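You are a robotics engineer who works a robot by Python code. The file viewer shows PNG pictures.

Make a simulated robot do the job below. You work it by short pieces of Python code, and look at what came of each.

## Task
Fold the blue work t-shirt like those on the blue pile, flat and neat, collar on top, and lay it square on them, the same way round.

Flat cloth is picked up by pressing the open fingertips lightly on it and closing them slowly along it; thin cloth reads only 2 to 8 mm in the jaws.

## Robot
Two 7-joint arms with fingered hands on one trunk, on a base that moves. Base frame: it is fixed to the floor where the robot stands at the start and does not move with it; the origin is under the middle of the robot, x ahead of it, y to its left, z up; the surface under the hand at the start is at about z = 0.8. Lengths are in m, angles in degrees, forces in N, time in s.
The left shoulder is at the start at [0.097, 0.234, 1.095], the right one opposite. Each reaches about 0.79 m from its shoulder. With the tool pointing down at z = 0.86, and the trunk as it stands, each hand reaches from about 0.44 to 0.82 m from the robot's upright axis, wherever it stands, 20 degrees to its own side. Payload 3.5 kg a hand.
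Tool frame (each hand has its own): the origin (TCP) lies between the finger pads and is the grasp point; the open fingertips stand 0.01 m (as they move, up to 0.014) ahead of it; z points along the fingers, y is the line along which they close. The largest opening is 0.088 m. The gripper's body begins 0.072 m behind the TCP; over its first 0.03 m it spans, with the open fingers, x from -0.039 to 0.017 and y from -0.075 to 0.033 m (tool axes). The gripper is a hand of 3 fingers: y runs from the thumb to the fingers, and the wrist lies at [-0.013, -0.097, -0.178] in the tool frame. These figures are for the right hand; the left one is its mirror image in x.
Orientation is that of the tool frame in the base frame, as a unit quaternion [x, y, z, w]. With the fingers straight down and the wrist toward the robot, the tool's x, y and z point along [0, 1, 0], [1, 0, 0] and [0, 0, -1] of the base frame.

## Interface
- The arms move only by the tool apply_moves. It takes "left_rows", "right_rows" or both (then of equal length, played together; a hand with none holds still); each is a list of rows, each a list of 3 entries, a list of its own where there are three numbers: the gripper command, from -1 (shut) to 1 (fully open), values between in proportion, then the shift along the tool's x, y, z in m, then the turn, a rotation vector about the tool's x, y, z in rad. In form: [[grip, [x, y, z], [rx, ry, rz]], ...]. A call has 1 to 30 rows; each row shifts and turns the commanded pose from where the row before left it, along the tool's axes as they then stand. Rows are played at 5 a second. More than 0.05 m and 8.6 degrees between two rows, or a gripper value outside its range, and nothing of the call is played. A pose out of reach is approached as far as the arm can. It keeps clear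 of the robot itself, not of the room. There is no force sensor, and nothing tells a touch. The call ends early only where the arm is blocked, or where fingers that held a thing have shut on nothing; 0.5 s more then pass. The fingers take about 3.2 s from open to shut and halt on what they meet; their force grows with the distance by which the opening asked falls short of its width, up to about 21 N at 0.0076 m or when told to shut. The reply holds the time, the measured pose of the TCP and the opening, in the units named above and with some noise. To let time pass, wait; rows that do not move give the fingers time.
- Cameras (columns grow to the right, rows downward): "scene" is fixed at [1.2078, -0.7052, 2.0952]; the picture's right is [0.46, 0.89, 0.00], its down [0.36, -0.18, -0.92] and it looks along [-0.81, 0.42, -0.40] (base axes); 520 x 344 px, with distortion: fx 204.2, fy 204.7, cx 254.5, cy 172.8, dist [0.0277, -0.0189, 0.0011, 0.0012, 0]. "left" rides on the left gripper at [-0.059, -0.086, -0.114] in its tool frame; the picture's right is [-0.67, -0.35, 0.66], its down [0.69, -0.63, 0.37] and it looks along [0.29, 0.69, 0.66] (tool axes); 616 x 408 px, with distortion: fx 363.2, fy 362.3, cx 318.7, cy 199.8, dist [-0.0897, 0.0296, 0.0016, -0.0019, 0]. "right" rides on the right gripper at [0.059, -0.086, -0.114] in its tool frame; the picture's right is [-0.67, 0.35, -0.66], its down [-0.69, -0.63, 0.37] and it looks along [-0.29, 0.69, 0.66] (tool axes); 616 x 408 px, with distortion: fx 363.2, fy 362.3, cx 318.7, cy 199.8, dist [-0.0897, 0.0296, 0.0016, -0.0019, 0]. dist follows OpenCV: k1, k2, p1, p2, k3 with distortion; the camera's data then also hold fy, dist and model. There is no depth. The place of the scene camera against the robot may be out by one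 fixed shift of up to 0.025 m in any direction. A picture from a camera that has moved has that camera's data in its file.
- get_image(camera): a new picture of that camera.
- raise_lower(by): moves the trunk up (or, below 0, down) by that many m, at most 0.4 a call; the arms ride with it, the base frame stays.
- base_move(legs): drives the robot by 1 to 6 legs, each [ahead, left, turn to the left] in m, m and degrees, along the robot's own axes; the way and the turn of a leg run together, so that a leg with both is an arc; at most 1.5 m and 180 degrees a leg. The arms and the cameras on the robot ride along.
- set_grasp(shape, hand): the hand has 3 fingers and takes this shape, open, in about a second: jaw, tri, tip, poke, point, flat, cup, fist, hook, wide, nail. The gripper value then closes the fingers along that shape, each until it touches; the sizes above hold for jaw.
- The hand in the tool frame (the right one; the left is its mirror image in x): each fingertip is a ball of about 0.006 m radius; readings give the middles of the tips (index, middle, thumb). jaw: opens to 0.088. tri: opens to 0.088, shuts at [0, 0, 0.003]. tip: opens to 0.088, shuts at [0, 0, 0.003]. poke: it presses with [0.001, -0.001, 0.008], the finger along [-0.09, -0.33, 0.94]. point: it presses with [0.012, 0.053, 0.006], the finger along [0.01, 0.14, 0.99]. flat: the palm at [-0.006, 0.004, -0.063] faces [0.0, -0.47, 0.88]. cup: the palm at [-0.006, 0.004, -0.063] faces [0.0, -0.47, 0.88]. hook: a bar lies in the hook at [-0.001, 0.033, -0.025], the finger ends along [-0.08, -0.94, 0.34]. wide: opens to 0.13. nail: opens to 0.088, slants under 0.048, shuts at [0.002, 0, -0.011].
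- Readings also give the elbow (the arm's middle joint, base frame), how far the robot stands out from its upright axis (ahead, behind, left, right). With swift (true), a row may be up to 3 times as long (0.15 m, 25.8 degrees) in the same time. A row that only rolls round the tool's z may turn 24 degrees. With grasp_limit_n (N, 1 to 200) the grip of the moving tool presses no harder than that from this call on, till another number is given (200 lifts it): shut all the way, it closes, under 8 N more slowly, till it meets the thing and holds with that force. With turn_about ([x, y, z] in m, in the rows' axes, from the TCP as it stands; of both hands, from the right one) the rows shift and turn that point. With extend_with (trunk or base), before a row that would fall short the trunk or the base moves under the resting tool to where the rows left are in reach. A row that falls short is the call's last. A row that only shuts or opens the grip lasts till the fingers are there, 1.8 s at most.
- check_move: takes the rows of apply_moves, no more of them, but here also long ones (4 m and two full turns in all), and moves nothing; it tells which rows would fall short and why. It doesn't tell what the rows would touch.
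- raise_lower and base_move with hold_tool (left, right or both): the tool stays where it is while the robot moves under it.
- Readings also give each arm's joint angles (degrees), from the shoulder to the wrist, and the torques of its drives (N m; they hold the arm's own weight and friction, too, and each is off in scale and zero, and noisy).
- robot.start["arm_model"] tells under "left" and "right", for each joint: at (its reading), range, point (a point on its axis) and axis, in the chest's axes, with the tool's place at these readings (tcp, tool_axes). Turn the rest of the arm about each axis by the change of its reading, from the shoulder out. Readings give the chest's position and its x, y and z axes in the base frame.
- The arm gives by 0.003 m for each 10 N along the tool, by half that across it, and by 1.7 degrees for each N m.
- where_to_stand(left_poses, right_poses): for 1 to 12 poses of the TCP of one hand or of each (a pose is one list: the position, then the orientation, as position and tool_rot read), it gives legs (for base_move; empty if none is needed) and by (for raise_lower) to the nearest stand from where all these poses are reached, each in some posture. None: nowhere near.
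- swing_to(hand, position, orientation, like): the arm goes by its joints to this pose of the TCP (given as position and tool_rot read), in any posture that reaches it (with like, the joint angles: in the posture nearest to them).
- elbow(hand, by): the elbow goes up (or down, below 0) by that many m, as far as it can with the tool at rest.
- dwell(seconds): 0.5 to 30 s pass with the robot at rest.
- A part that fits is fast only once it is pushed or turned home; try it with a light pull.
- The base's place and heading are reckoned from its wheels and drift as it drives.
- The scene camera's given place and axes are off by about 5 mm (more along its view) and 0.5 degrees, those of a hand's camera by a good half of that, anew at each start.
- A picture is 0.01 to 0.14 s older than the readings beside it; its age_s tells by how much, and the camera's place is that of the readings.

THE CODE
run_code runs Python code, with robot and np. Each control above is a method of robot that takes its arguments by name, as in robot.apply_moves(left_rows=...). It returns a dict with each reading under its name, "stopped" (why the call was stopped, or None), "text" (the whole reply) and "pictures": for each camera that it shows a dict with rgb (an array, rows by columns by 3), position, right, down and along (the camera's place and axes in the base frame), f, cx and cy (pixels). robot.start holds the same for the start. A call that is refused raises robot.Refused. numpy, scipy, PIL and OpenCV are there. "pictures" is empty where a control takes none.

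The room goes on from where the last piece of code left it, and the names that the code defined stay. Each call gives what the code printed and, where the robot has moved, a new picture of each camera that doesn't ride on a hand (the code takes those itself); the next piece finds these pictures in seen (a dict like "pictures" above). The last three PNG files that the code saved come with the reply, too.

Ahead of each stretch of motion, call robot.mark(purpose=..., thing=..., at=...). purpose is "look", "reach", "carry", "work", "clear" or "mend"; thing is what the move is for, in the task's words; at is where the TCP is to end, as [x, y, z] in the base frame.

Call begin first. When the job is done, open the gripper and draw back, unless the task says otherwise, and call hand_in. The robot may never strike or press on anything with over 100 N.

Request:
begin()

```text
The code runs in /workdir/runs/start0.
time_s: 0.0
left_position: [0.5051, 0.2434, 1.0931]
left_tool_rot: [0.707, 0.707, -0.001, -0.001]
left_gripper_width: 0.0878
left_shape: jaw
left_fingertips: [[-0.0052, 0.0484, 0.0013], [0.0092, 0.0495, 0.0032], [0.0002, -0.0495, 0.0005]]
left_joint angles: [90.7, 81.7, -42.2, 117.2, 117.6, -111.9, 93.3]
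left_joint torques: [9.08, 3.23, 5.8, -2.38, -0.14, 0.14, -0.06]
left_elbow: [0.262, 0.479, 1.162]
right_position: [0.5322, -0.2057, 1.0891]
right_tool_rot: [0.708, 0.706, 0.0, 0.0]
right_gripper_width: 0.0876
right_shape: jaw
right_fingertips: [[0.0051, 0.0484, 0.0021], [-0.0085, 0.0499, 0.0028], [0.0, -0.0495, 0.0005]]
right_joint angles: [118.5, 79.9, -78.6, 112.9, -123.1, 93.0, -145.9]
right_joint torques: [10.85, 0.52, 4.87, -1.83, -0.11, -0.36, 0.07]
right_elbow: [0.267, -0.45, 1.225]
trunk travel left (down, up): [-0.169, 0.286]
robot x, y, heading: [0.0009, -0.0006, -0.3]
stands out: [0.6, 0.23, 0.55, 0.52]
chest position: [0.0385, 0.0002, 1.0879]
chest axes: [[0.9761, 0.0, -0.2174], [0.0, 1.0, -0.0002], [0.2174, 0.0002, 0.9761]]
at 0 s; pictures: scene
```

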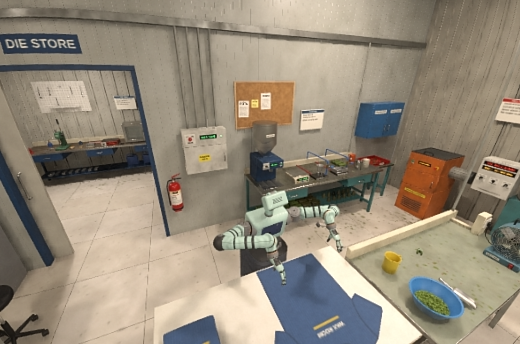

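```python
from PIL import Image
import cv2, json
print({k:(v if k not in('pictures','arm_model') else '...') for k,v in robot.start.items()})
print(robot.start['arm_model'])
P={}
for c in ['scene','left','right']:
    r=robot.get_image(camera=c)
    p=r['pictures'][c]; P[c]=p
    print(c,{k:v for k,v in p.items() if k!='rgb'})
    im=Image.fromarray(p['rgb'])
    s=3 if c=='scene' else 2
    im.resize((im.width*s,im.height*s),Image.LANCZOS).save(f'{c}0.png')
```

```text
{'stopped': None, 'text': 'time_s: 0.0\nleft_position: [0.5051, 0.2434, 1.0931]\nleft_tool_rot: [0.707, 0.707, -0.001, -0.001]\nleft_gripper_width: 0.0878\nleft_shape: jaw\nleft_fingertips: [[-0.0052, 0.0484, 0.0013], [0.0092, 0.0495, 0.0032], [0.0002, -0.0495, 0.0005]]\nleft_joint angles: [90.7, 81.7, -42.2, 117.2, 117.6, -111.9, 93.3]\nleft_joint torques: [9.08, 3.23, 5.8, -2.38, -0.14, 0.14, -0.06]\nleft_elbow: [0.262, 0.479, 1.162]\nright_position: [0.5322, -0.2057, 1.0891]\nright_tool_rot: [0.708, 0.706, 0.0, 0.0]\nright_gripper_width: 0.0876\nright_shape: jaw\nright_fingertips: [[0.0051, 0.0484, 0.0021], [-0.0085, 0.0499, 0.0028], [0.0, -0.0495, 0.0005]]\nright_joint angles: [118.5, 79.9, -78.6, 112.9, -123.1, 93.0, -145.9]\nright_joint torques: [10.85, 0.52, 4.87, -1.83, -0.11, -0.36, 0.07]\nright_elbow: [0.267, -0.45, 1.225]\ntrunk travel left (down, up): [-0.169, 0.286]\nrobot x, y, heading: [0.0009, -0.0006, -0.3]\nstands out: [0.6, 0.23, 0.55, 0.52]\nchest position: [0.0385, 0.0002, 1.0879]\nchest axes: [[0.9761, 0.0, -0.2174], [0.0, 1.0, -0.0002], [0.2174, 0.0002, 0.9761]]', 'time_s': 0.0, 'left_position': [0.5051, 0.2434, 1.0931], 'left_tool_rot': [0.707, 0.707, -0.001, -0.001], 'left_gripper_width': 0.0878, 'left_shape': 'jaw', 'left_fingertips': [[-0.0052, 0.0484, 0.0013], [0.0092, 0.0495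, 0.0032], [0.0002, -0.0495, 0.0005]], 'left_joint angles': [90.7, 81.7, -42.2, 117.2, 117.6, -111.9, 93.3], 'left_joint torques': [9.08, 3.23, 5.8, -2.38, -0.14, 0.14, -0.06], 'left_elbow': [0.262, 0.479, 1.162], 'right_position': [0.5322, -0.2057, 1.0891], 'right_tool_rot': [0.708, 0.706, 0.0, 0.0], 'right_gripper_width': 0.0876, 'right_shape': 'jaw', 'right_fingertips': [[0.0051, 0.0484, 0.0021], [-0.0085, 0.0499, 0.0028], [0.0, -0.0495, 0.0005]], 'right_joint angles': [118.5, 79.9, -78.6, 112.9, -123.1, 93.0, -145.9], 'right_joint torques': [10.85, 0.52, 4.87, -1.83, -0.11, -0.36, 0.07], 'right_elbow': [0.267, -0.45, 1.225], 'trunk travel left (down, up)': [-0.169, 0.286], 'robot x, y, heading': [0.0009, -0.0006, -0.3], 'stands out': [0.6, 0.23, 0.55, 0.52], 'chest position': [0.0385, 0.0002, 1.0879], 'chest axes': [[0.9761, 0.0, -0.2174], [0.0, 1.0, -0.0002], [0.2174, 0.0002, 0.9761]], 'pictures': '...', 'arm_model': '...'}
{'left': {'at': [90.75, 81.66, -42.22, 117.16, 117.64, -111.94, 93.26], 'range': [[-66.0, 170.0], [-23.0, 147.0], [-147.0, 147.0], [2.0, 144.0], [-164.0, 164.0], [-164.0, 164.0], [-172.0, 172.0]], 'point': [[0.0358, 0.1728, 0.0006], [0.0557, 0.2343, 0.02], [0.0945, 0.312, 0.0447], [0.2023, 0.479, 0.1206], [0.2516, 0.4181, 0.176], [0.3162, 0.2556, 0.2609], [0.3582, 0.2556, 0.2253]], 'axis': [[0.0011, -0.9553, -0.2957], [-0.0165, -0.2956, 0.9552], [-0.4299, -0.8604, -0.2738], [0.6797, -0.1088, -0.7254], [-0.3325, 0.8357, -0.437], [-0.9409, 0.0489, -0.3351], [-0.7622, -0.0007, 0.6474]], 'slides': [False, False, False, False, False, False, False], 'tcp': [0.4497, 0.243, 0.1086], 'tool_axes': [[-0.0006, 1.0, 0.0004], [0.9757, 0.0005, 0.2191], [0.2191, 0.0005, -0.9757]]}, 'right': {'at': [118.49, 79.87, -78.55, 112.86, -123.12, 92.98, -145.92], 'range':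 [[-66.0, 170.0], [-23.0, 147.0], [-147.0, 147.0], [2.0, 144.0], [-164.0, 164.0], [-164.0, 164.0], [-172.0, 172.0]], 'point': [[0.0358, -0.1732, 0.0005], [0.0532, -0.2319, 0.0287], [0.0895, -0.3027, 0.0714], [0.1935, -0.4506, 0.1837], [0.2539, -0.3859, 0.2208], [0.3434, -0.2185, 0.2627], [0.3854, -0.2185, 0.2271]], 'axis': [[-0.001, -0.9554, 0.2954], [0.4801, -0.2596, -0.8379], [0.4017, -0.7841, 0.4731], [-0.6253, 0.1426, 0.7673], [0.4605, 0.8612, 0.2153], [0.0693, 0.7171, -0.6935], [0.7631, -0.0012, -0.6462]], 'slides': [False, False, False, False, False, False, False], 'tcp': [0.4771, -0.206, 0.1106], 'tool_axes': [[0.0016, 1.0, 0.0], [0.9754, -0.0015, 0.2205], [0.2205, -0.0004, -0.9754]]}}
scene {'position': array([ 1.2078, -0.7052,  2.0952]), 'right': array([0.4584, 0.8888, 0.    ]), 'down': array([ 0.3569, -0.1841, -0.9158]), 'along': array([-0.814 ,  0.4198, -0.4015]), 'f': 204.2, 'cx': 254.5, 'cy': 172.8, 'fy': 204.7, 'dist': array([ 0.0277, -0.0189,  0.0011,  0.0012,  0.    ]), 'model': 'radial', 'age_s': 0.033}
left {'position': array([0.4201, 0.1842, 1.2068]), 'right': array([-0.3488, -0.6695, -0.6559]), 'down': array([-0.6299,  0.6857, -0.3648]), 'along': array([ 0.694 ,  0.2859, -0.6608]), 'f': 363.2, 'cx': 318.7, 'cy': 199.8, 'fy': 362.3, 'dist': array([-0.0897,  0.0296,  0.0016, -0.0019,  0.    ]), 'model': 'radial', 'age_s': 0.053}
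right {'position': array([ 0.4461, -0.1476,  1.2044]), 'right': array([ 0.3469, -0.6706,  0.6558]), 'down': array([-0.6303, -0.6844, -0.3665]), 'along': array([ 0.6946, -0.2862, -0.6601]), 'f': 363.2, 'cx': 318.7, 'cy': 199.8, 'fy': 362.3, 'dist': array([-0.0897,  0.0296,  0.0016, -0.0019,  0.    ]), 'model': 'radial', 'age_s': 0.045}
at 0 s; pictures: scene0.png, left0.png, right0.png
```

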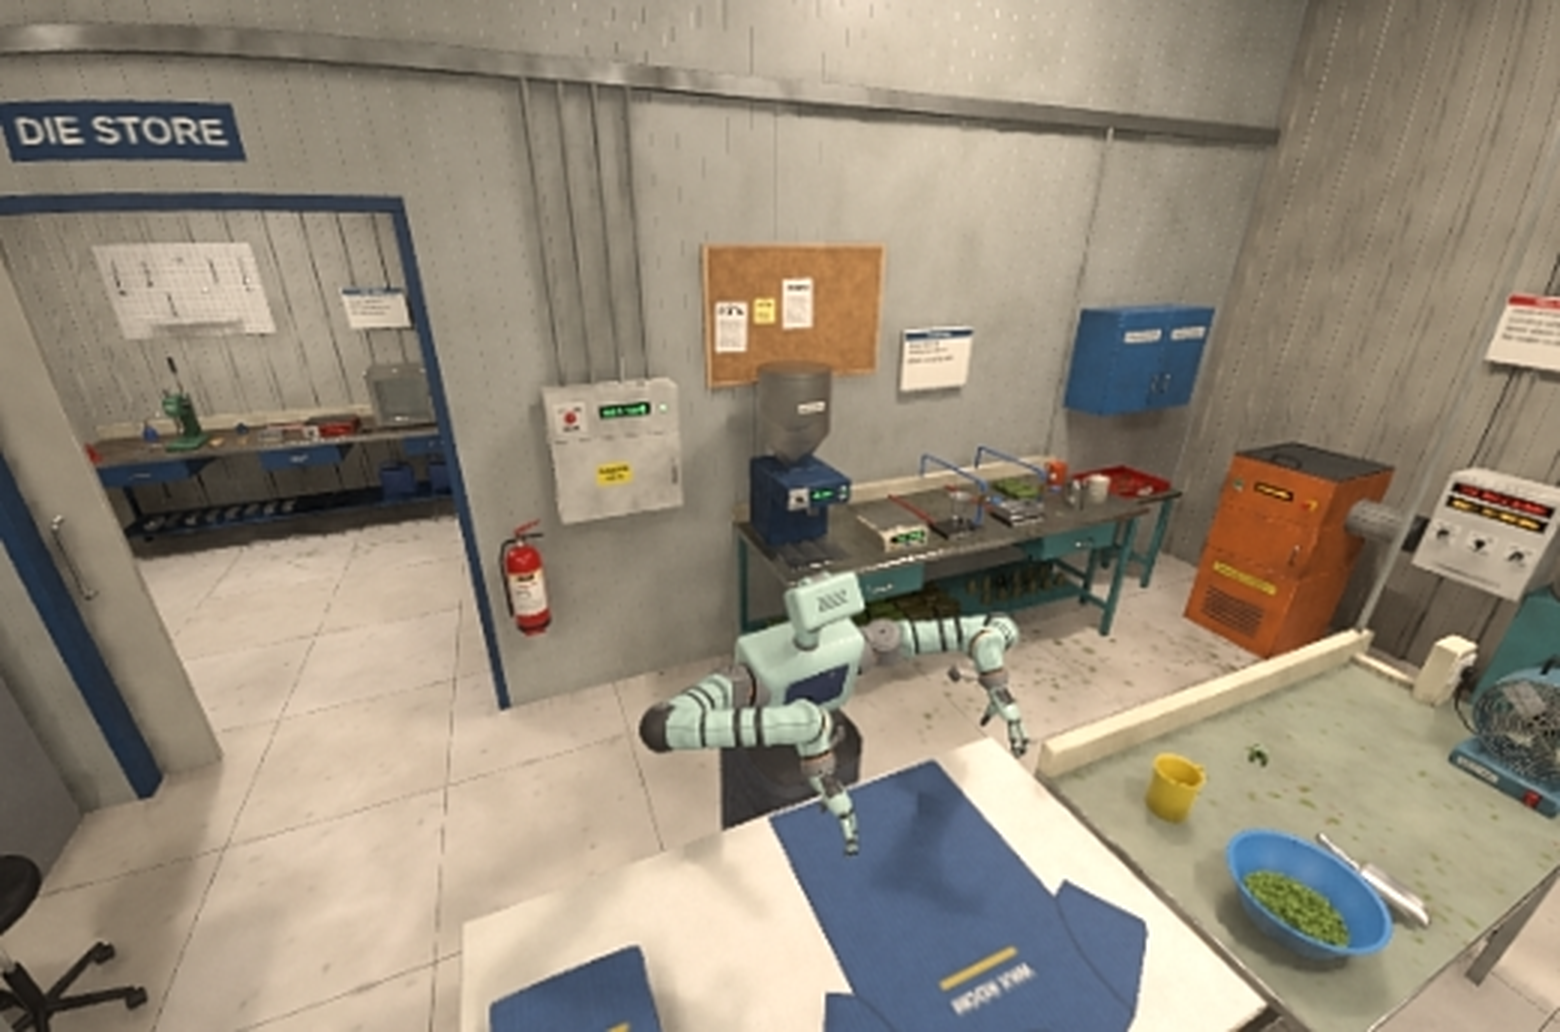

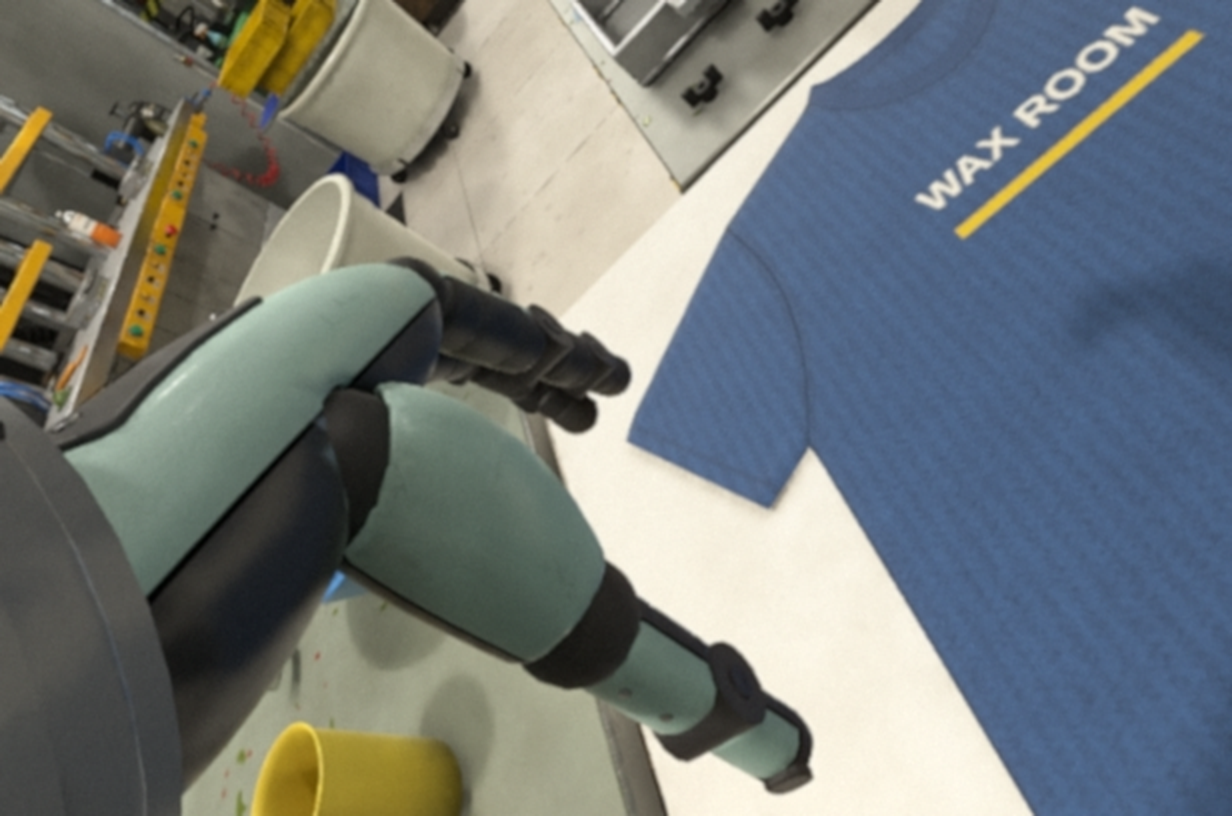

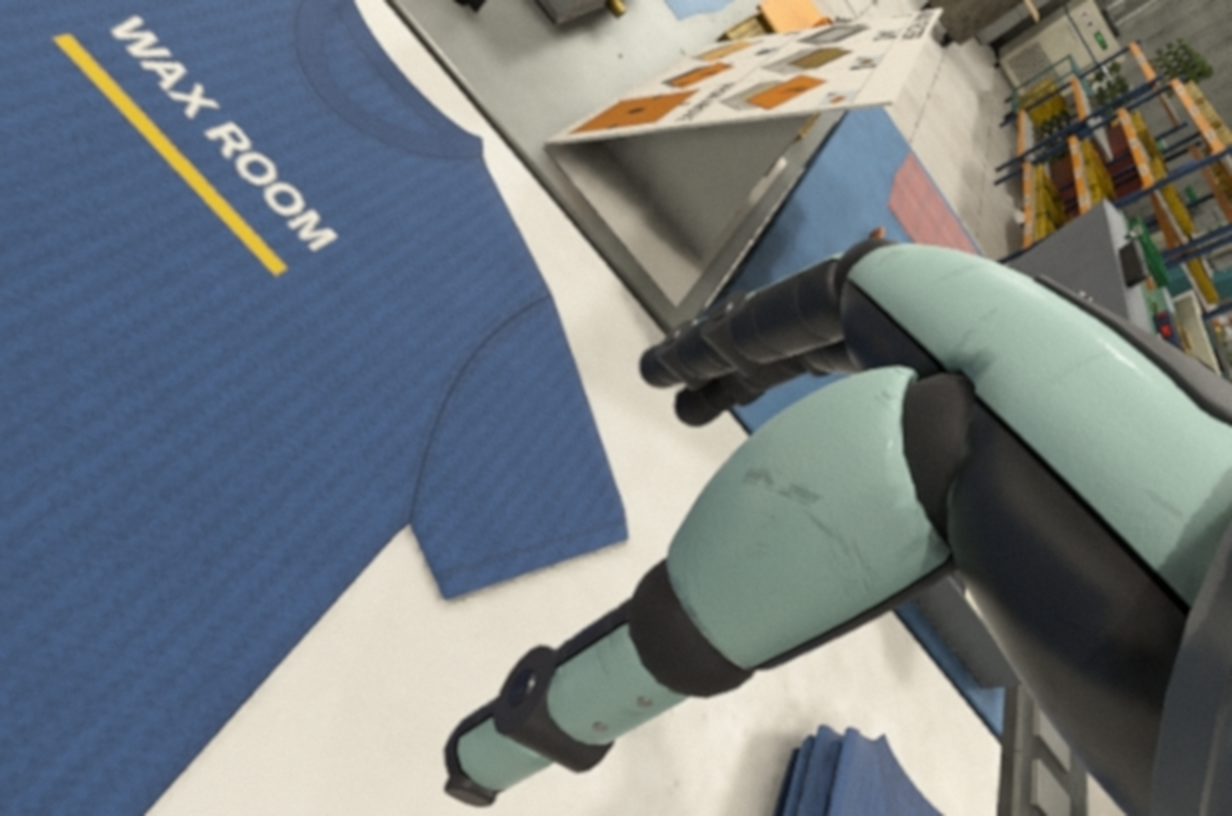

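```python
from scipy.spatial.transform import Rotation as Rot
def proj(p,X):
    X=np.asarray(X,float); d=X-p['position']
    z=d@p['along']; x=d@p['right']/z; y=d@p['down']/z
    k1,k2,p1,p2,k3=p['dist']; r2=x*x+y*y
    g=1+k1*r2+k2*r2**2+k3*r2**3
    xd=x*g+2*p1*x*y+p2*(r2+2*x*x); yd=y*g+p1*(r2+2*y*y)+2*p2*x*y
    u=p['f']*xd+p['cx']; v=p['fy']*yd+p['cy']
    bad=(z<=0.01)|(r2>3.2)
    return np.stack([np.where(bad,-1e4,u),np.where(bad,-1e4,v)],-1)
def ray(p,u,v):
    K=np.array([[p['f'],0,p['cx']],[0,p['fy'],p['cy']],[0,0,1]])
    n=cv2.undistortPointsIter(np.array([[[u,v]]],float),K,np.array(p['dist'],float),None,None,(3,100,1e-9))[0,0]
    d=n[0]*p['right']+n[1]*p['down']+p['along']; return d/np.linalg.norm(d)
def onz(p,u,v,z):
    d=ray(p,u,v); return p['position']+d*(z-p['position'][2])/d[2]
def tri(obs):
    A=np.zeros((3,3));b=np.zeros(3)
    for p,u,v in obs:
        d=ray(p,u,v); M=np.eye(3)-np.outer(d,d); A+=M;b+=M@p['position']
    X=np.linalg.solve(A,b)
    return X,[np.round(proj(p,X)-[u,v],1) for p,u,v in obs]
def top(p,z=0.8,xr=(0.2,1.2),yr=(-1.0,0.6),s=900,grid=True,name=None,step=0.1):
    H=int((xr[1]-xr[0])*s);W=int((yr[1]-yr[0])*s)
    xs=xr[1]-(np.arange(H)+.5)/s; ys=yr[1]-(np.arange(W)+.5)/s
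    X=np.stack([*np.meshgrid(xs,ys,indexing='ij'),np.full((H,W),z)],-1)
    uv=proj(p,X).astype(np.float32)
    im=cv2.remap(p['rgb'],uv[...,0],uv[...,1],cv2.INTER_CUBIC)
    if grid:
        ov=im.copy()
        for x in np.arange(np.ceil(xr[0]/step-1e-6)*step,xr[1]+1e-6,step):
            r=int((xr[1]-x)*s); cv2.line(ov,(0,r),(W,r),(255,60,60),1)
        for y in np.arange(np.ceil(yr[0]/step-1e-6)*step,yr[1]+1e-6,step):
            c=int((yr[1]-y)*s); cv2.line(ov,(c,0),(c,H),(255,60,60),1)
        im=cv2.addWeighted(im,0.6,ov,0.4,0)
        for x in np.arange(np.ceil(xr[0]/step-1e-6)*step,xr[1]+1e-6,step):
            r=int((xr[1]-x)*s); cv2.putText(im,f'{x:.2f}',(2,r-2),0,0.45,(255,0,0),1)
        for y in np.arange(np.ceil(yr[0]/step-1e-6)*step,yr[1]+1e-6,step):
            c=int((yr[1]-y)*s); cv2.putText(im,f'{y:.2f}',(c+2,12),0,0.45,(255,0,0),1)
    if name: Image.fromarray(im).save(name)
    return im
L,R_,S=P['left'],P['right'],P['scene']
print(tri([(L,961/2,234/2),(R_,61/2,39/2)]))
print(tri([(L,1197/2,34/2),(R_,282/2,272/2)]))
print(tri([(L,961/2,234/2),(R_,61/2,39/2),(S,1016/3,950/3)]))
for c in P: top(P[c],name=f't_{c}.png')
```

```text
(array([0.73237425, 0.10163701, 0.80786973]), [array([-0.5, -0.5]), array([-0.6,  0.6])])
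(array([ 0.72189631, -0.0726126 ,  0.80244094]), [array([-0.7, -0.5]), array([-0.6,  0.6])])
(array([0.73417215, 0.10336001, 0.80699812]), [array([-2.2,  0.2]), array([-0.5, -0.5]), array([-0.5,  0.1])])
at 0 s; pictures: t_scene.png, t_left.png, t_right.png
```

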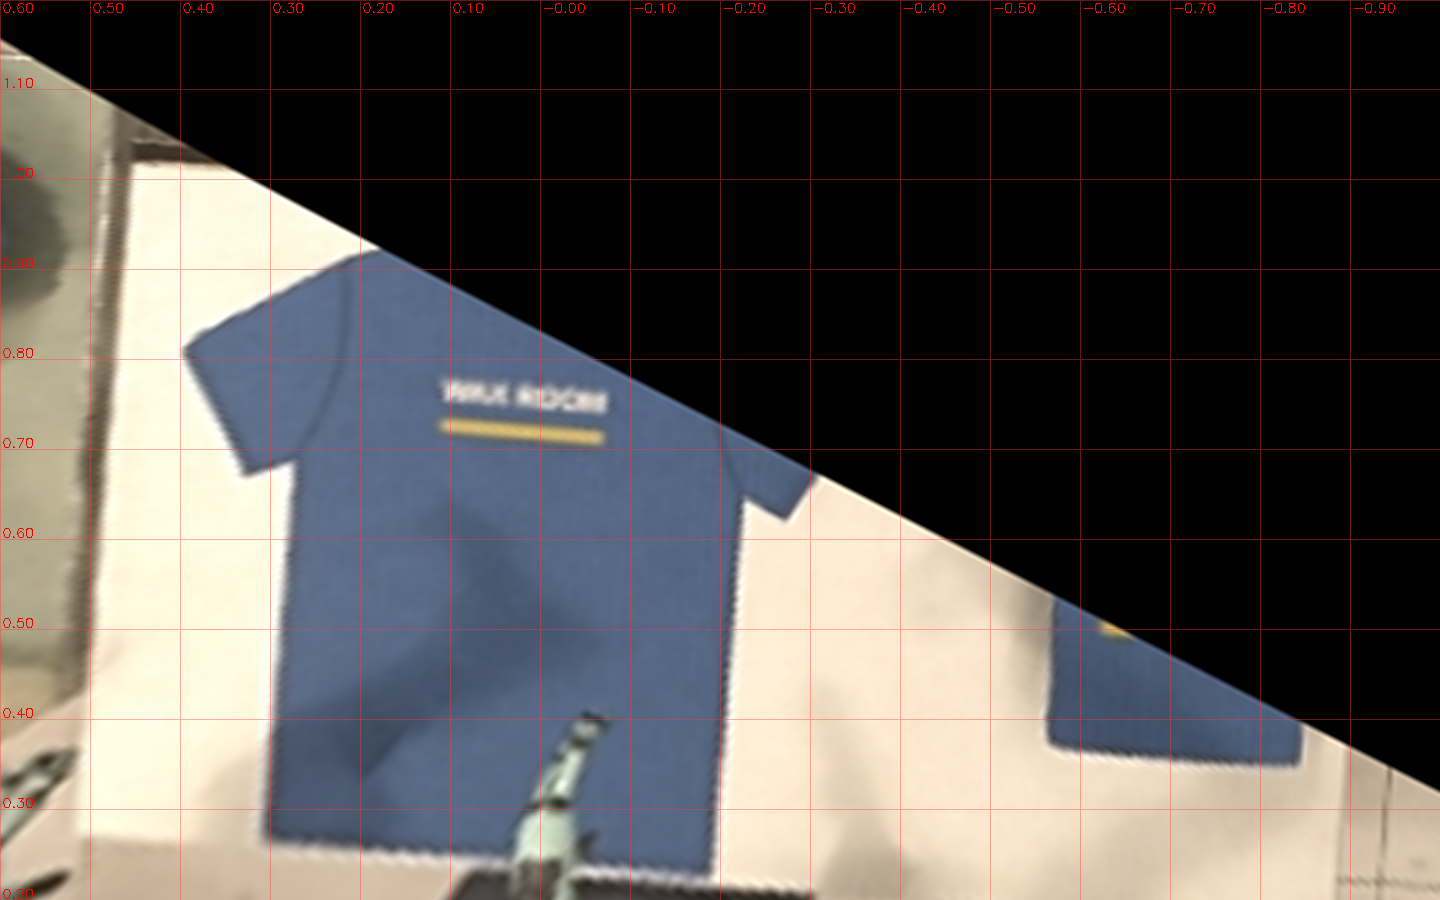

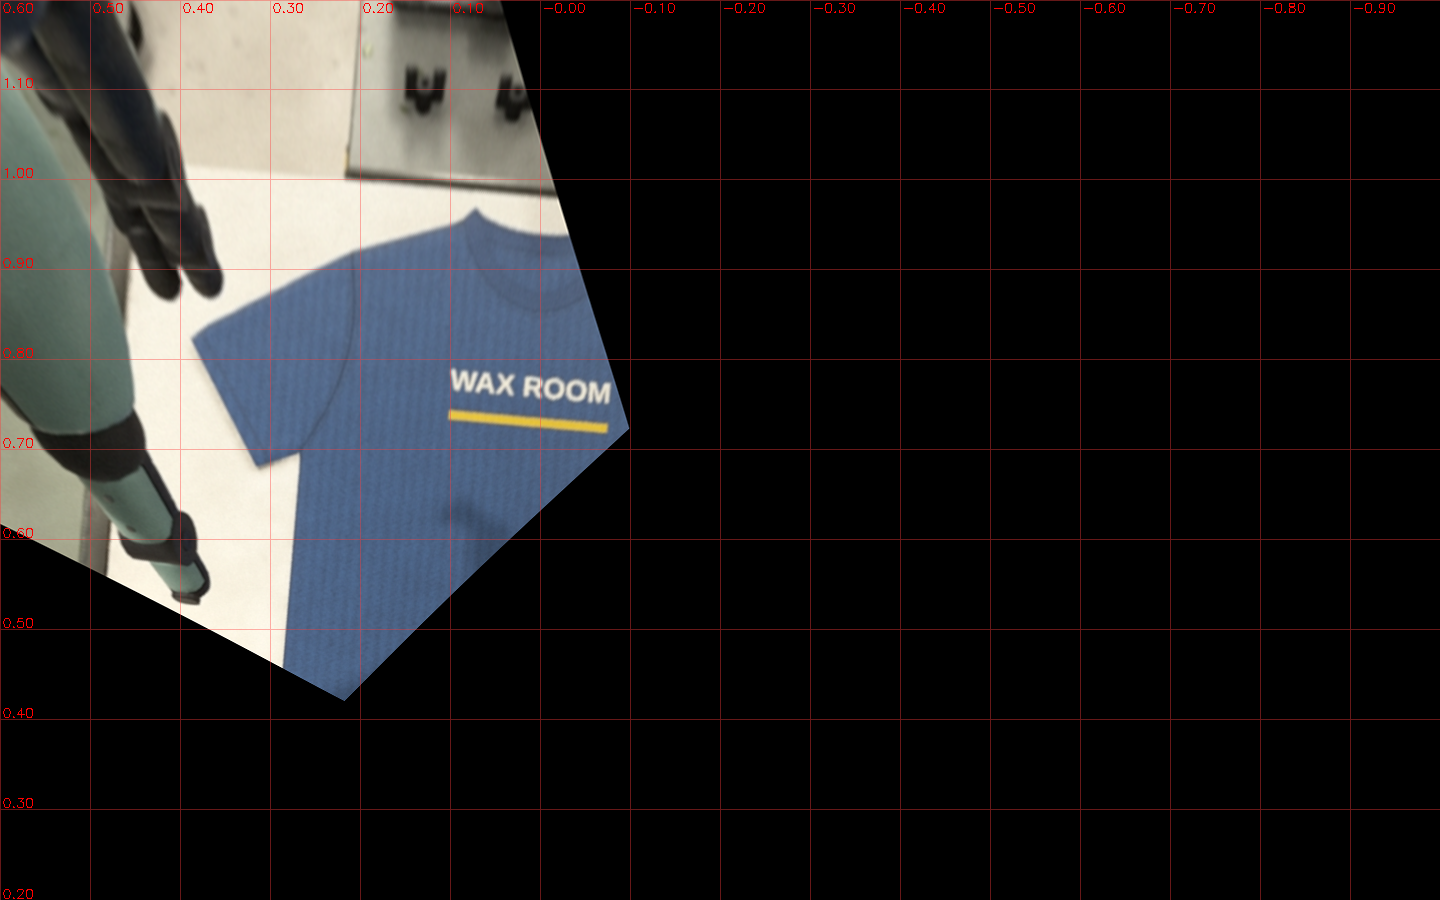

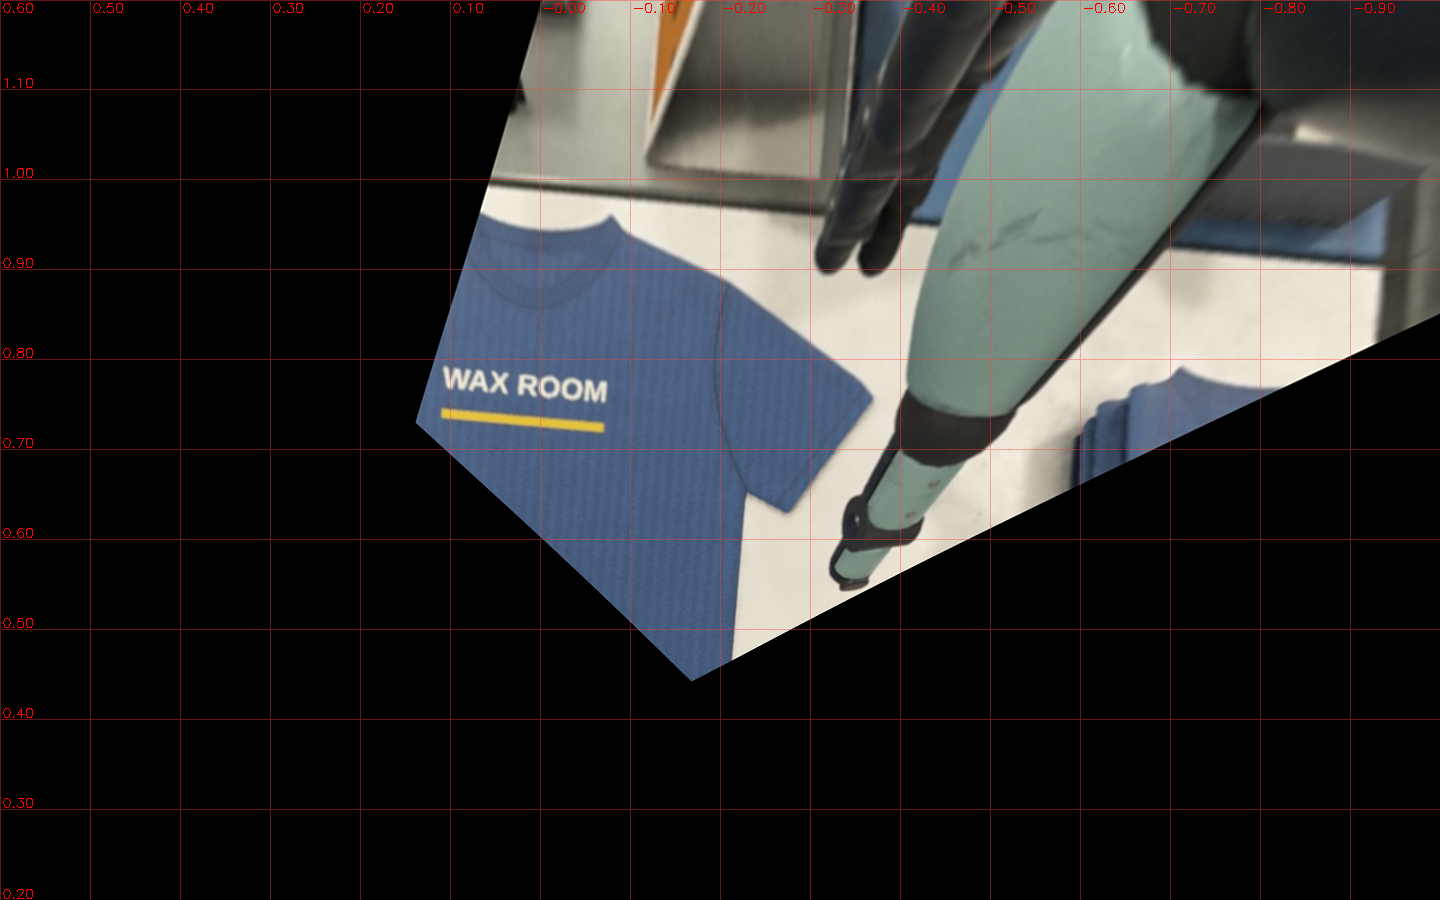

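```python
def multi(c,n=6):
    ps=[robot.get_image(camera=c)['pictures'][c] for _ in range(n)]
    p=dict(ps[-1]); p['rgb']=np.mean([q['rgb'].astype(float) for q in ps],0).round().astype(np.uint8)
    for k in ['position','right','down','along']: p[k]=np.mean([q[k] for q in ps],0)
    return p
def crop(p,box,s,name):
    im=Image.fromarray(p['rgb']).crop(box); im.resize((im.width*s,im.height*s),Image.BICUBIC).save(name)
R0=multi('right'); L0=multi('left'); S0=multi('scene')
crop(R0,(260,0,490,90),6,'a.png')
crop(R0,(370,345,500,408),8,'b.png')
crop(S0,(140,230,440,344),5,'c.png')
```

```text
at 0 s; pictures: a.png, b.png, c.png
```

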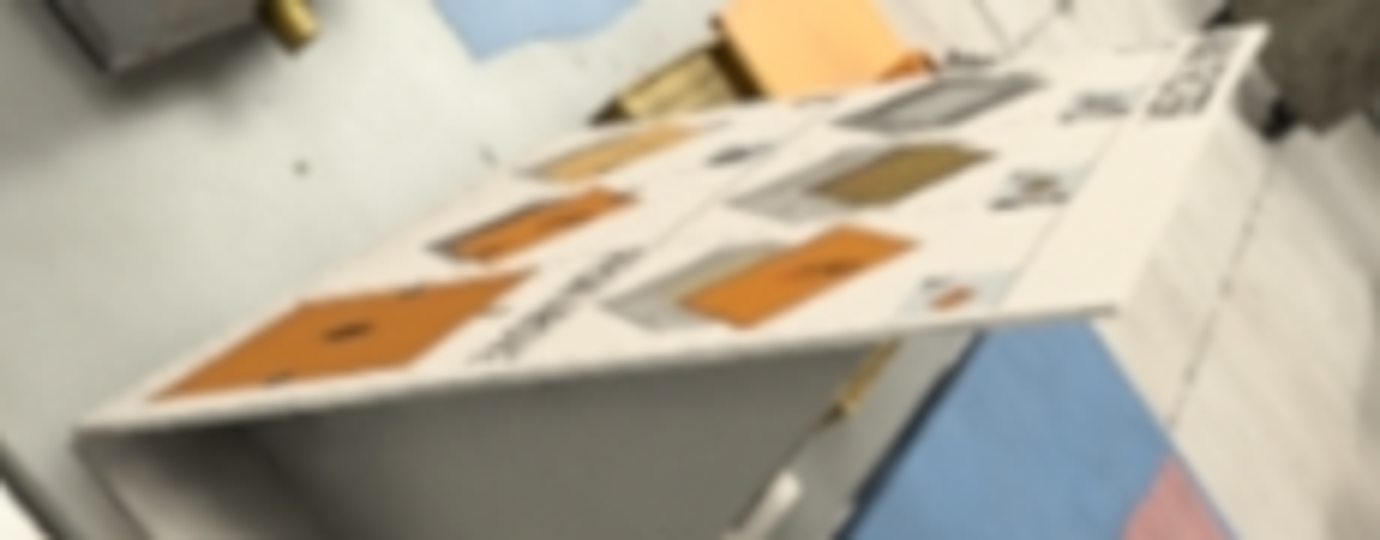

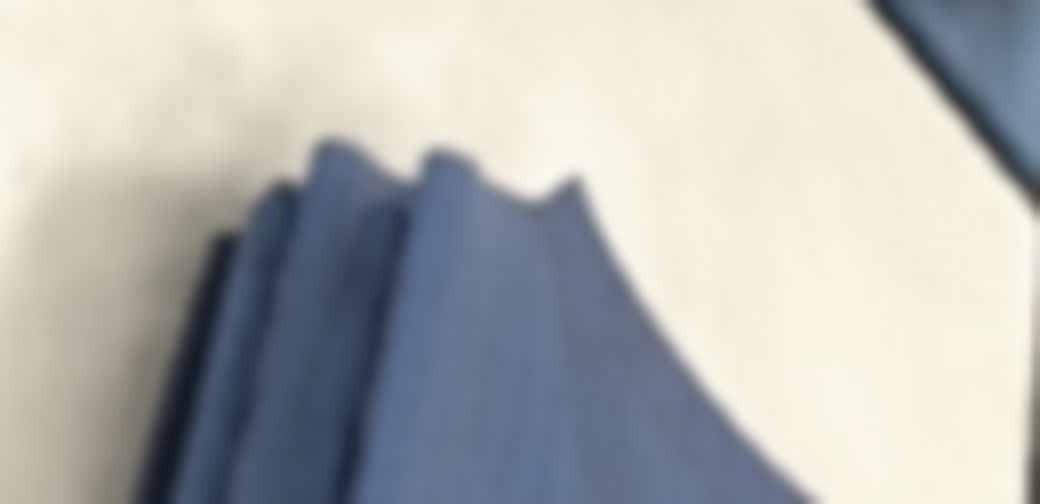

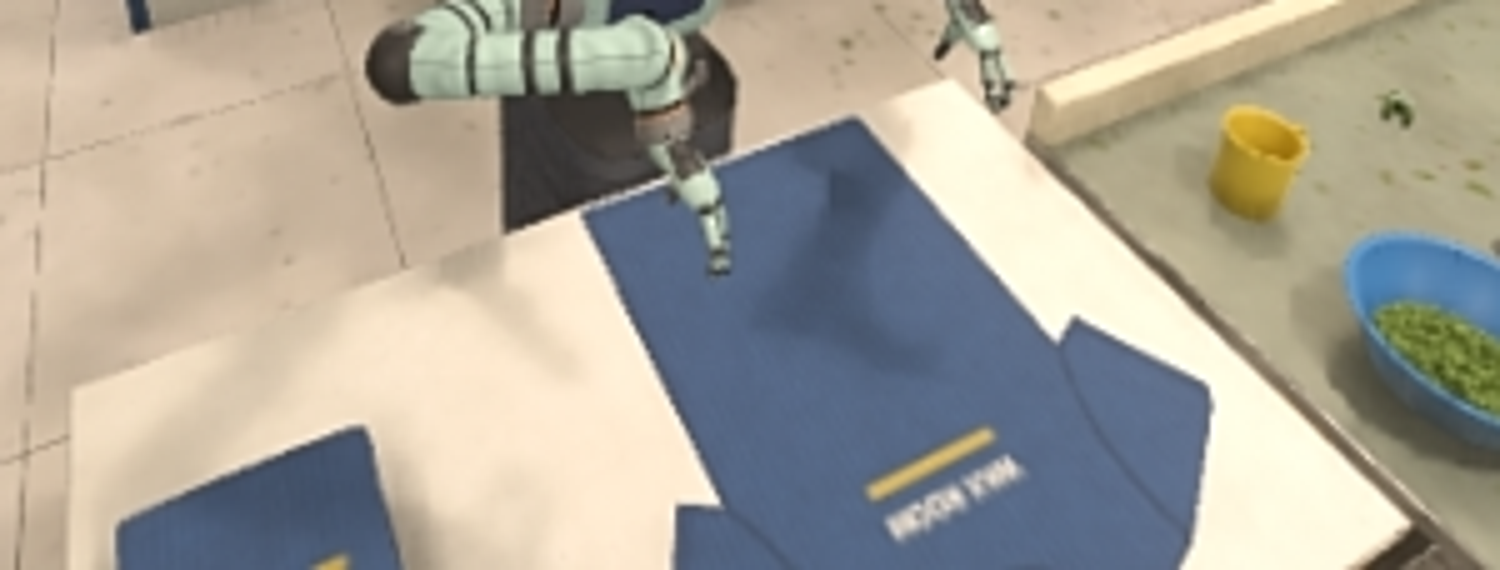

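```python
import time, os, shutil
print(os.cpu_count())
crop(R0,(130,0,290,110),8,'a.png')
crop(L0,(300,170,440,280),8,'b.png')
a=top(L0,z=0.803,xr=(0.6,1.0),yr=(-0.4,0.42),s=1700,step=0.05);b=top(R0,z=0.803,xr=(0.6,1.0),yr=(-0.4,0.42),s=1700,step=0.05)
Image.fromarray(np.vstack([a,b])).save('c.png')
```

```text
2
at 0 s; pictures: a.png, b.png, c.png
```

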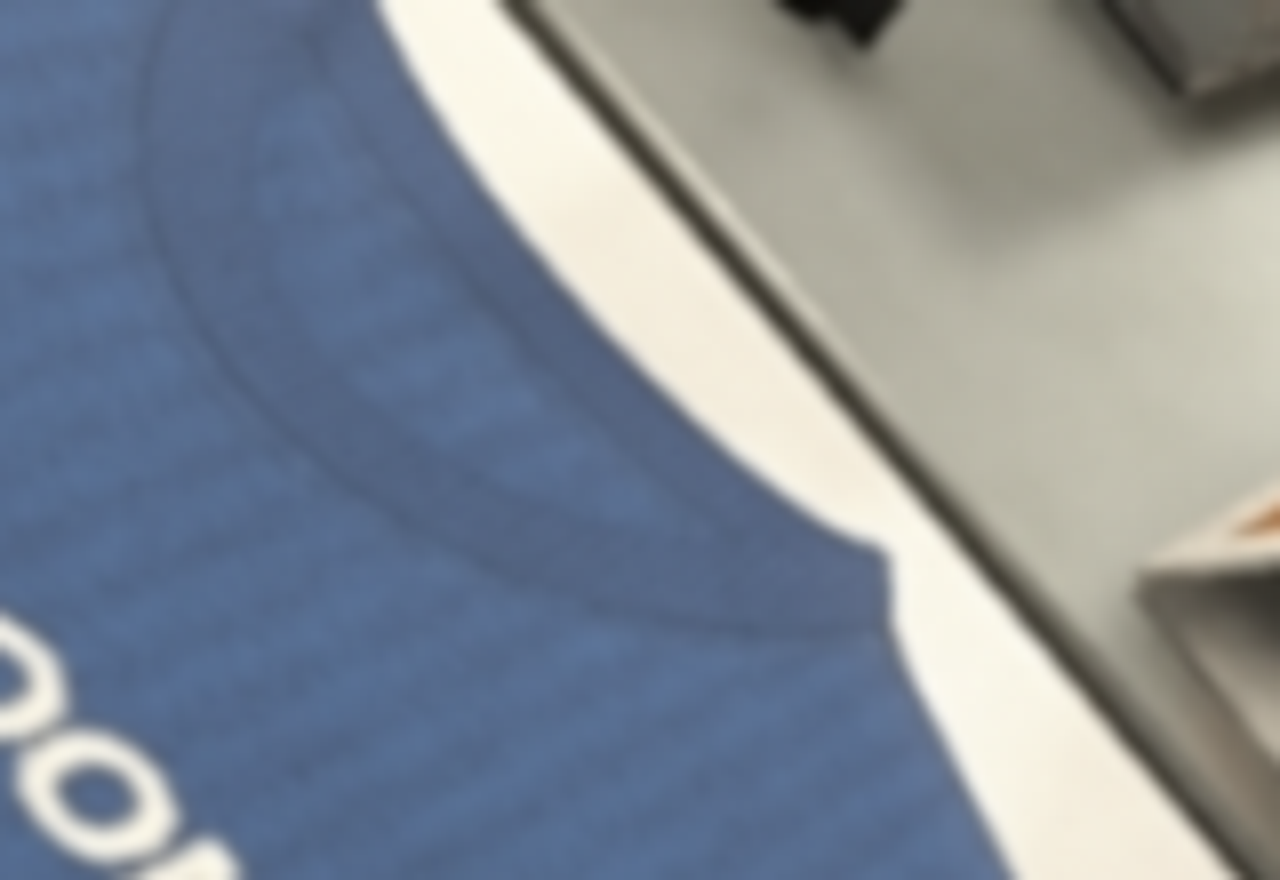

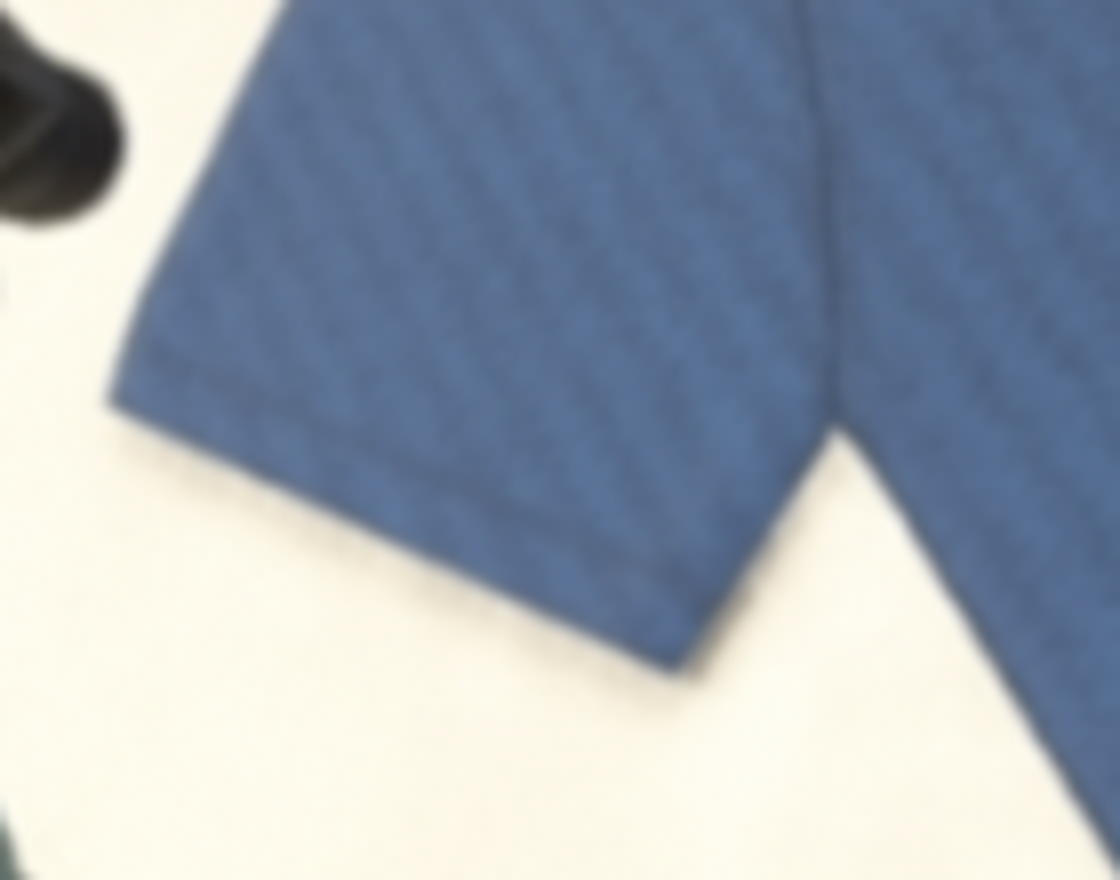

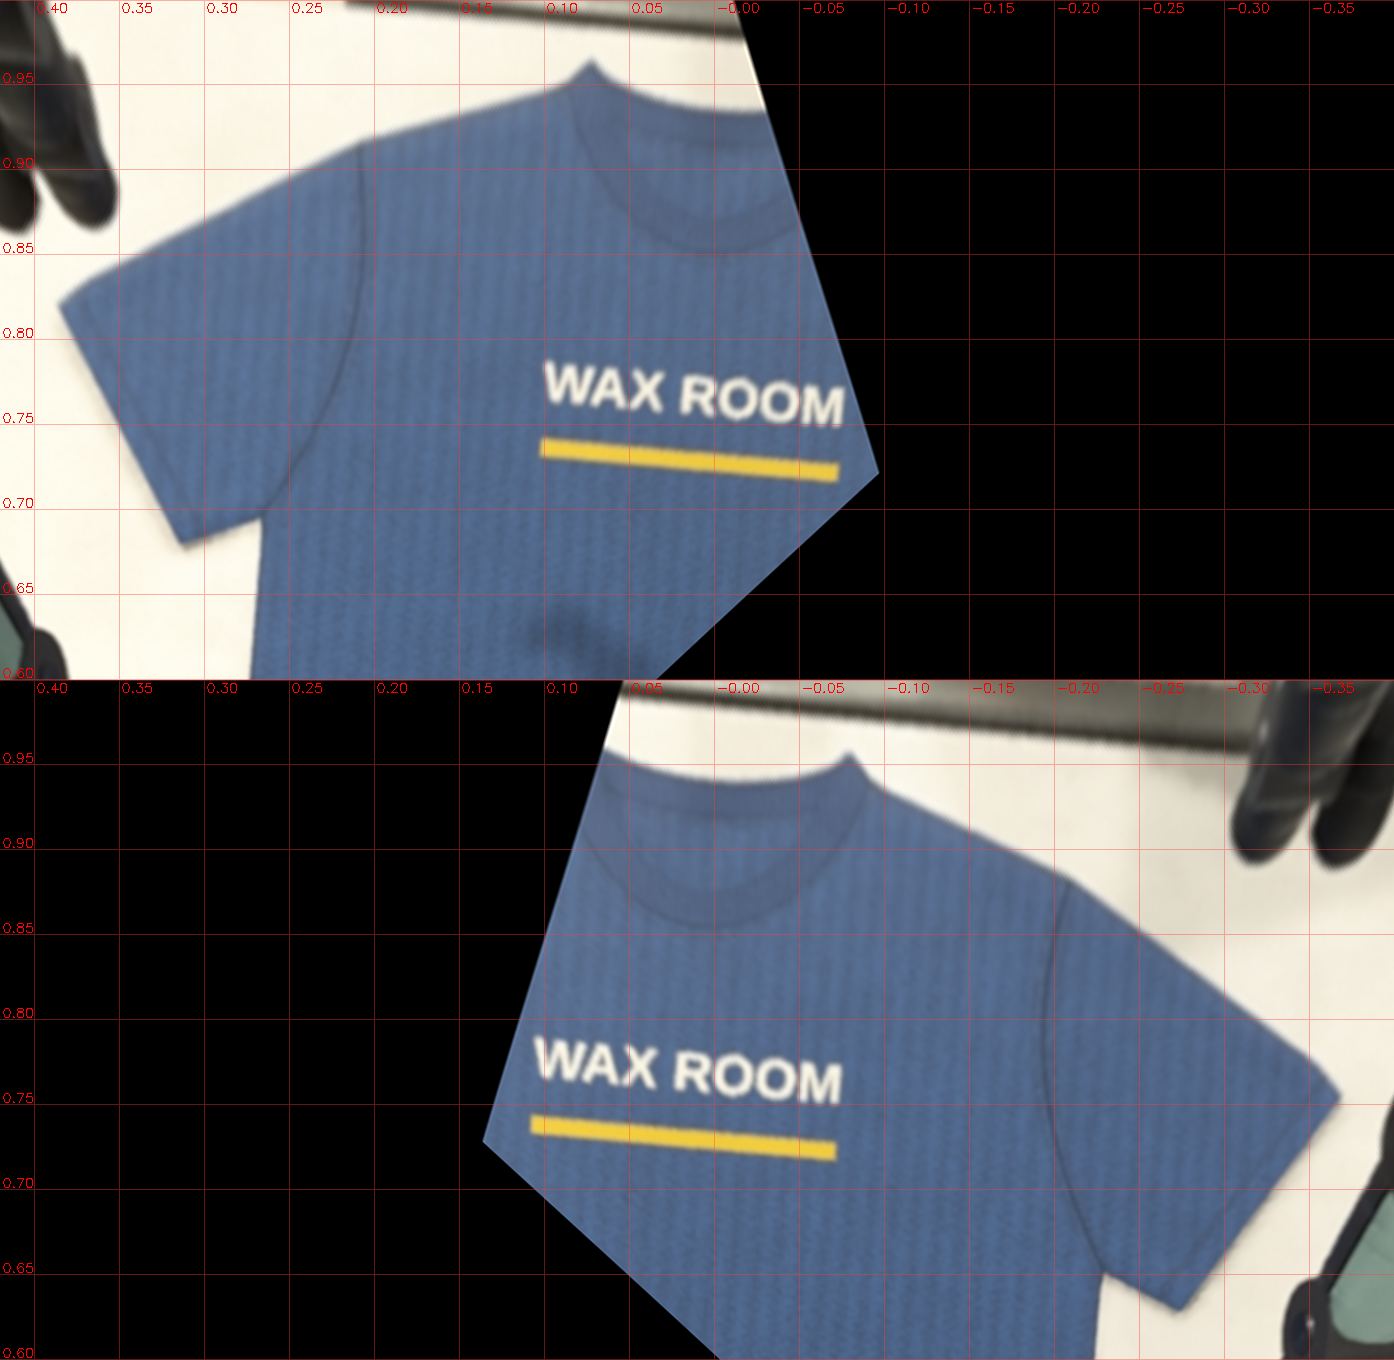

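```python
yaw=np.radians(-4.9); U=np.array([np.cos(yaw),np.sin(yaw),0]); V=np.array([-np.sin(yaw),np.cos(yaw),0]); Z=np.array([0,0,1.])
O=np.array([0.258,0.053,0.8])
def sp(u,v,h=0): return O+u*U+v*V+h*Z
def tool(ydir,lean_axis=None,lean=0,roll=0):
    y=np.array(ydir,float); y/=np.linalg.norm(y); z=-Z; x=np.cross(y,z)
    M=Rot.from_matrix(np.stack([x,y,z],1))
    return M*Rot.from_euler('y',lean,degrees=True)*Rot.from_euler('x',roll,degrees=True)
def pose(p,r): return list(map(float,p))+list(map(float,r.as_quat()))
def leanto(ydir,ang,towards):
    # fingers point down and towards 'towards' by ang, about the closing axis
    a=tool(ydir,lean=ang); b=tool(ydir,lean=-ang)
    return a if a.apply([0,0,1])@towards>b.apply([0,0,1])@towards else b
for far,near in (('left','right'),('right','left')):
  for sf in (1,-1):
    for sn in (1,-1):
      for lean in (30,50):
        d={far+'_poses':[pose(sp(0.64,0.137,0.01),leanto(sf*V,lean,U))],near+'_poses':[pose(sp(0.03,0.137,0.01),tool(sn*V))]}
        try:
            r=robot.where_to_stand(**d); print(far,sf,sn,lean,r['text'].replace('\n',' | ')[:200])
        except robot.Refused as e: print('ref',e)
```

```text
left 1 1 30 legs: [[0.075, 0.225, 0.0], [0.0, 0.0, -60.0]] | by: 0.0
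left 1 1 50 legs: [[0.075, 0.075, 0.0], [0.0, 0.0, -30.0]] | by: 0.0
left 1 -1 30 legs: None | by: None
left 1 -1 50 legs: None | by: None
left -1 1 30 legs: [[0.075, 0.225, 0.0], [0.0, 0.0, -60.0]] | by: 0.0
left -1 1 50 legs: [[0.075, 0.225, 0.0], [0.0, 0.0, -60.0]] | by: 0.0
left -1 -1 30 legs: [[0.075, 0.375, 0.0], [0.0, 0.0, -60.0]] | by: 0.0
left -1 -1 50 legs: [[0.075, 0.375, 0.0], [0.0, 0.0, -60.0]] | by: 0.0
right 1 1 30 legs: [[0.075, 0.0, 0.0], [0.0, 0.0, 60.0]] | by: 0.0
right 1 1 50 legs: [[0.075, 0.0, 0.0], [0.0, 0.0, 60.0]] | by: 0.0
right 1 -1 30 legs: [[0.075, 0.075, 0.0], [0.0, 0.0, 60.0]] | by: 0.0
right 1 -1 50 legs: [[0.075, 0.075, 0.0], [0.0, 0.0, 60.0]] | by: 0.0
right -1 1 30 legs: None | by: None
right -1 1 50 legs: [[0.075, 0.0, 0.0], [0.0, 0.0, 60.0]] | by: 0.0
right -1 -1 30 legs: [[0.075, 0.15, 0.0], [0.0, 0.0, 60.0]] | by: 0.0
right -1 -1 50 legs: [[0.075, 0.15, 0.0], [0.0, 0.0, 60.0]] | by: 0.0
at 0 s; pictures: scene
```

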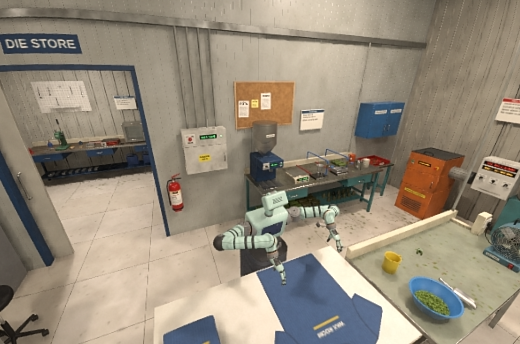

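```python
for x in (0.8,0.85,0.9,0.95,1.0,1.05,1.1,1.2):
    r=robot.where_to_stand(left_poses=[pose([x,0.2,0.81],tool(U))],right_poses=[pose([x,-0.2,0.81],tool(U))])
    print(x,r['text'].replace('\n',' | '))
crop(S0,(200,180,360,300),8,'a.png')
print(robot.check_move(left_rows=[[1,[0,0.4,0.28],[0,0,0]]])['text'])
print(robot.check_move(left_rows=[[1,[0,-0.22,0.28],[0,0,0]]])['text'])
print(shutil.which('gcc'),shutil.which('cc'))
```

```text
0.8 legs: [[0.15, 0.0, 0.0]] | by: 0.0
0.85 legs: [[0.15, 0.0, 0.0]] | by: 0.0
0.9 legs: None | by: None
0.95 legs: None | by: None
1.0 legs: None | by: None
1.05 legs: None | by: None
1.1 legs: None | by: None
1.2 legs: None | by: None
left hand would fall short: row 1 (row 1: the arm is stretched; short by 0.147 m and 0.0 degrees; no clear posture reaches the last pose from here; it does with the base 0.1 m ahead and 0.0 to the left and the trunk moved by -0.15; with extend_with the robot looks for a place from which the rows are in reach)
left fingertips at the last pose, as now bent (base frame): [[0.953, 0.239, 0.812], [0.954, 0.253, 0.811], [0.854, 0.243, 0.813]]
left hand would fall short: row 1 (row 1: joint 4 at its end (1 is at the shoulder); short by 0.209 m and 0.0 degrees; the last pose is in reach with the trunk moved by 0.1 m; with extend_with the robot looks for a place from which the rows are in reach)
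left fingertips at the last pose, as now bent (base frame): [[0.333, 0.238, 0.813], [0.334, 0.252, 0.812], [0.234, 0.243, 0.814]]
None None
at 0 s; pictures: scene, a.png
```

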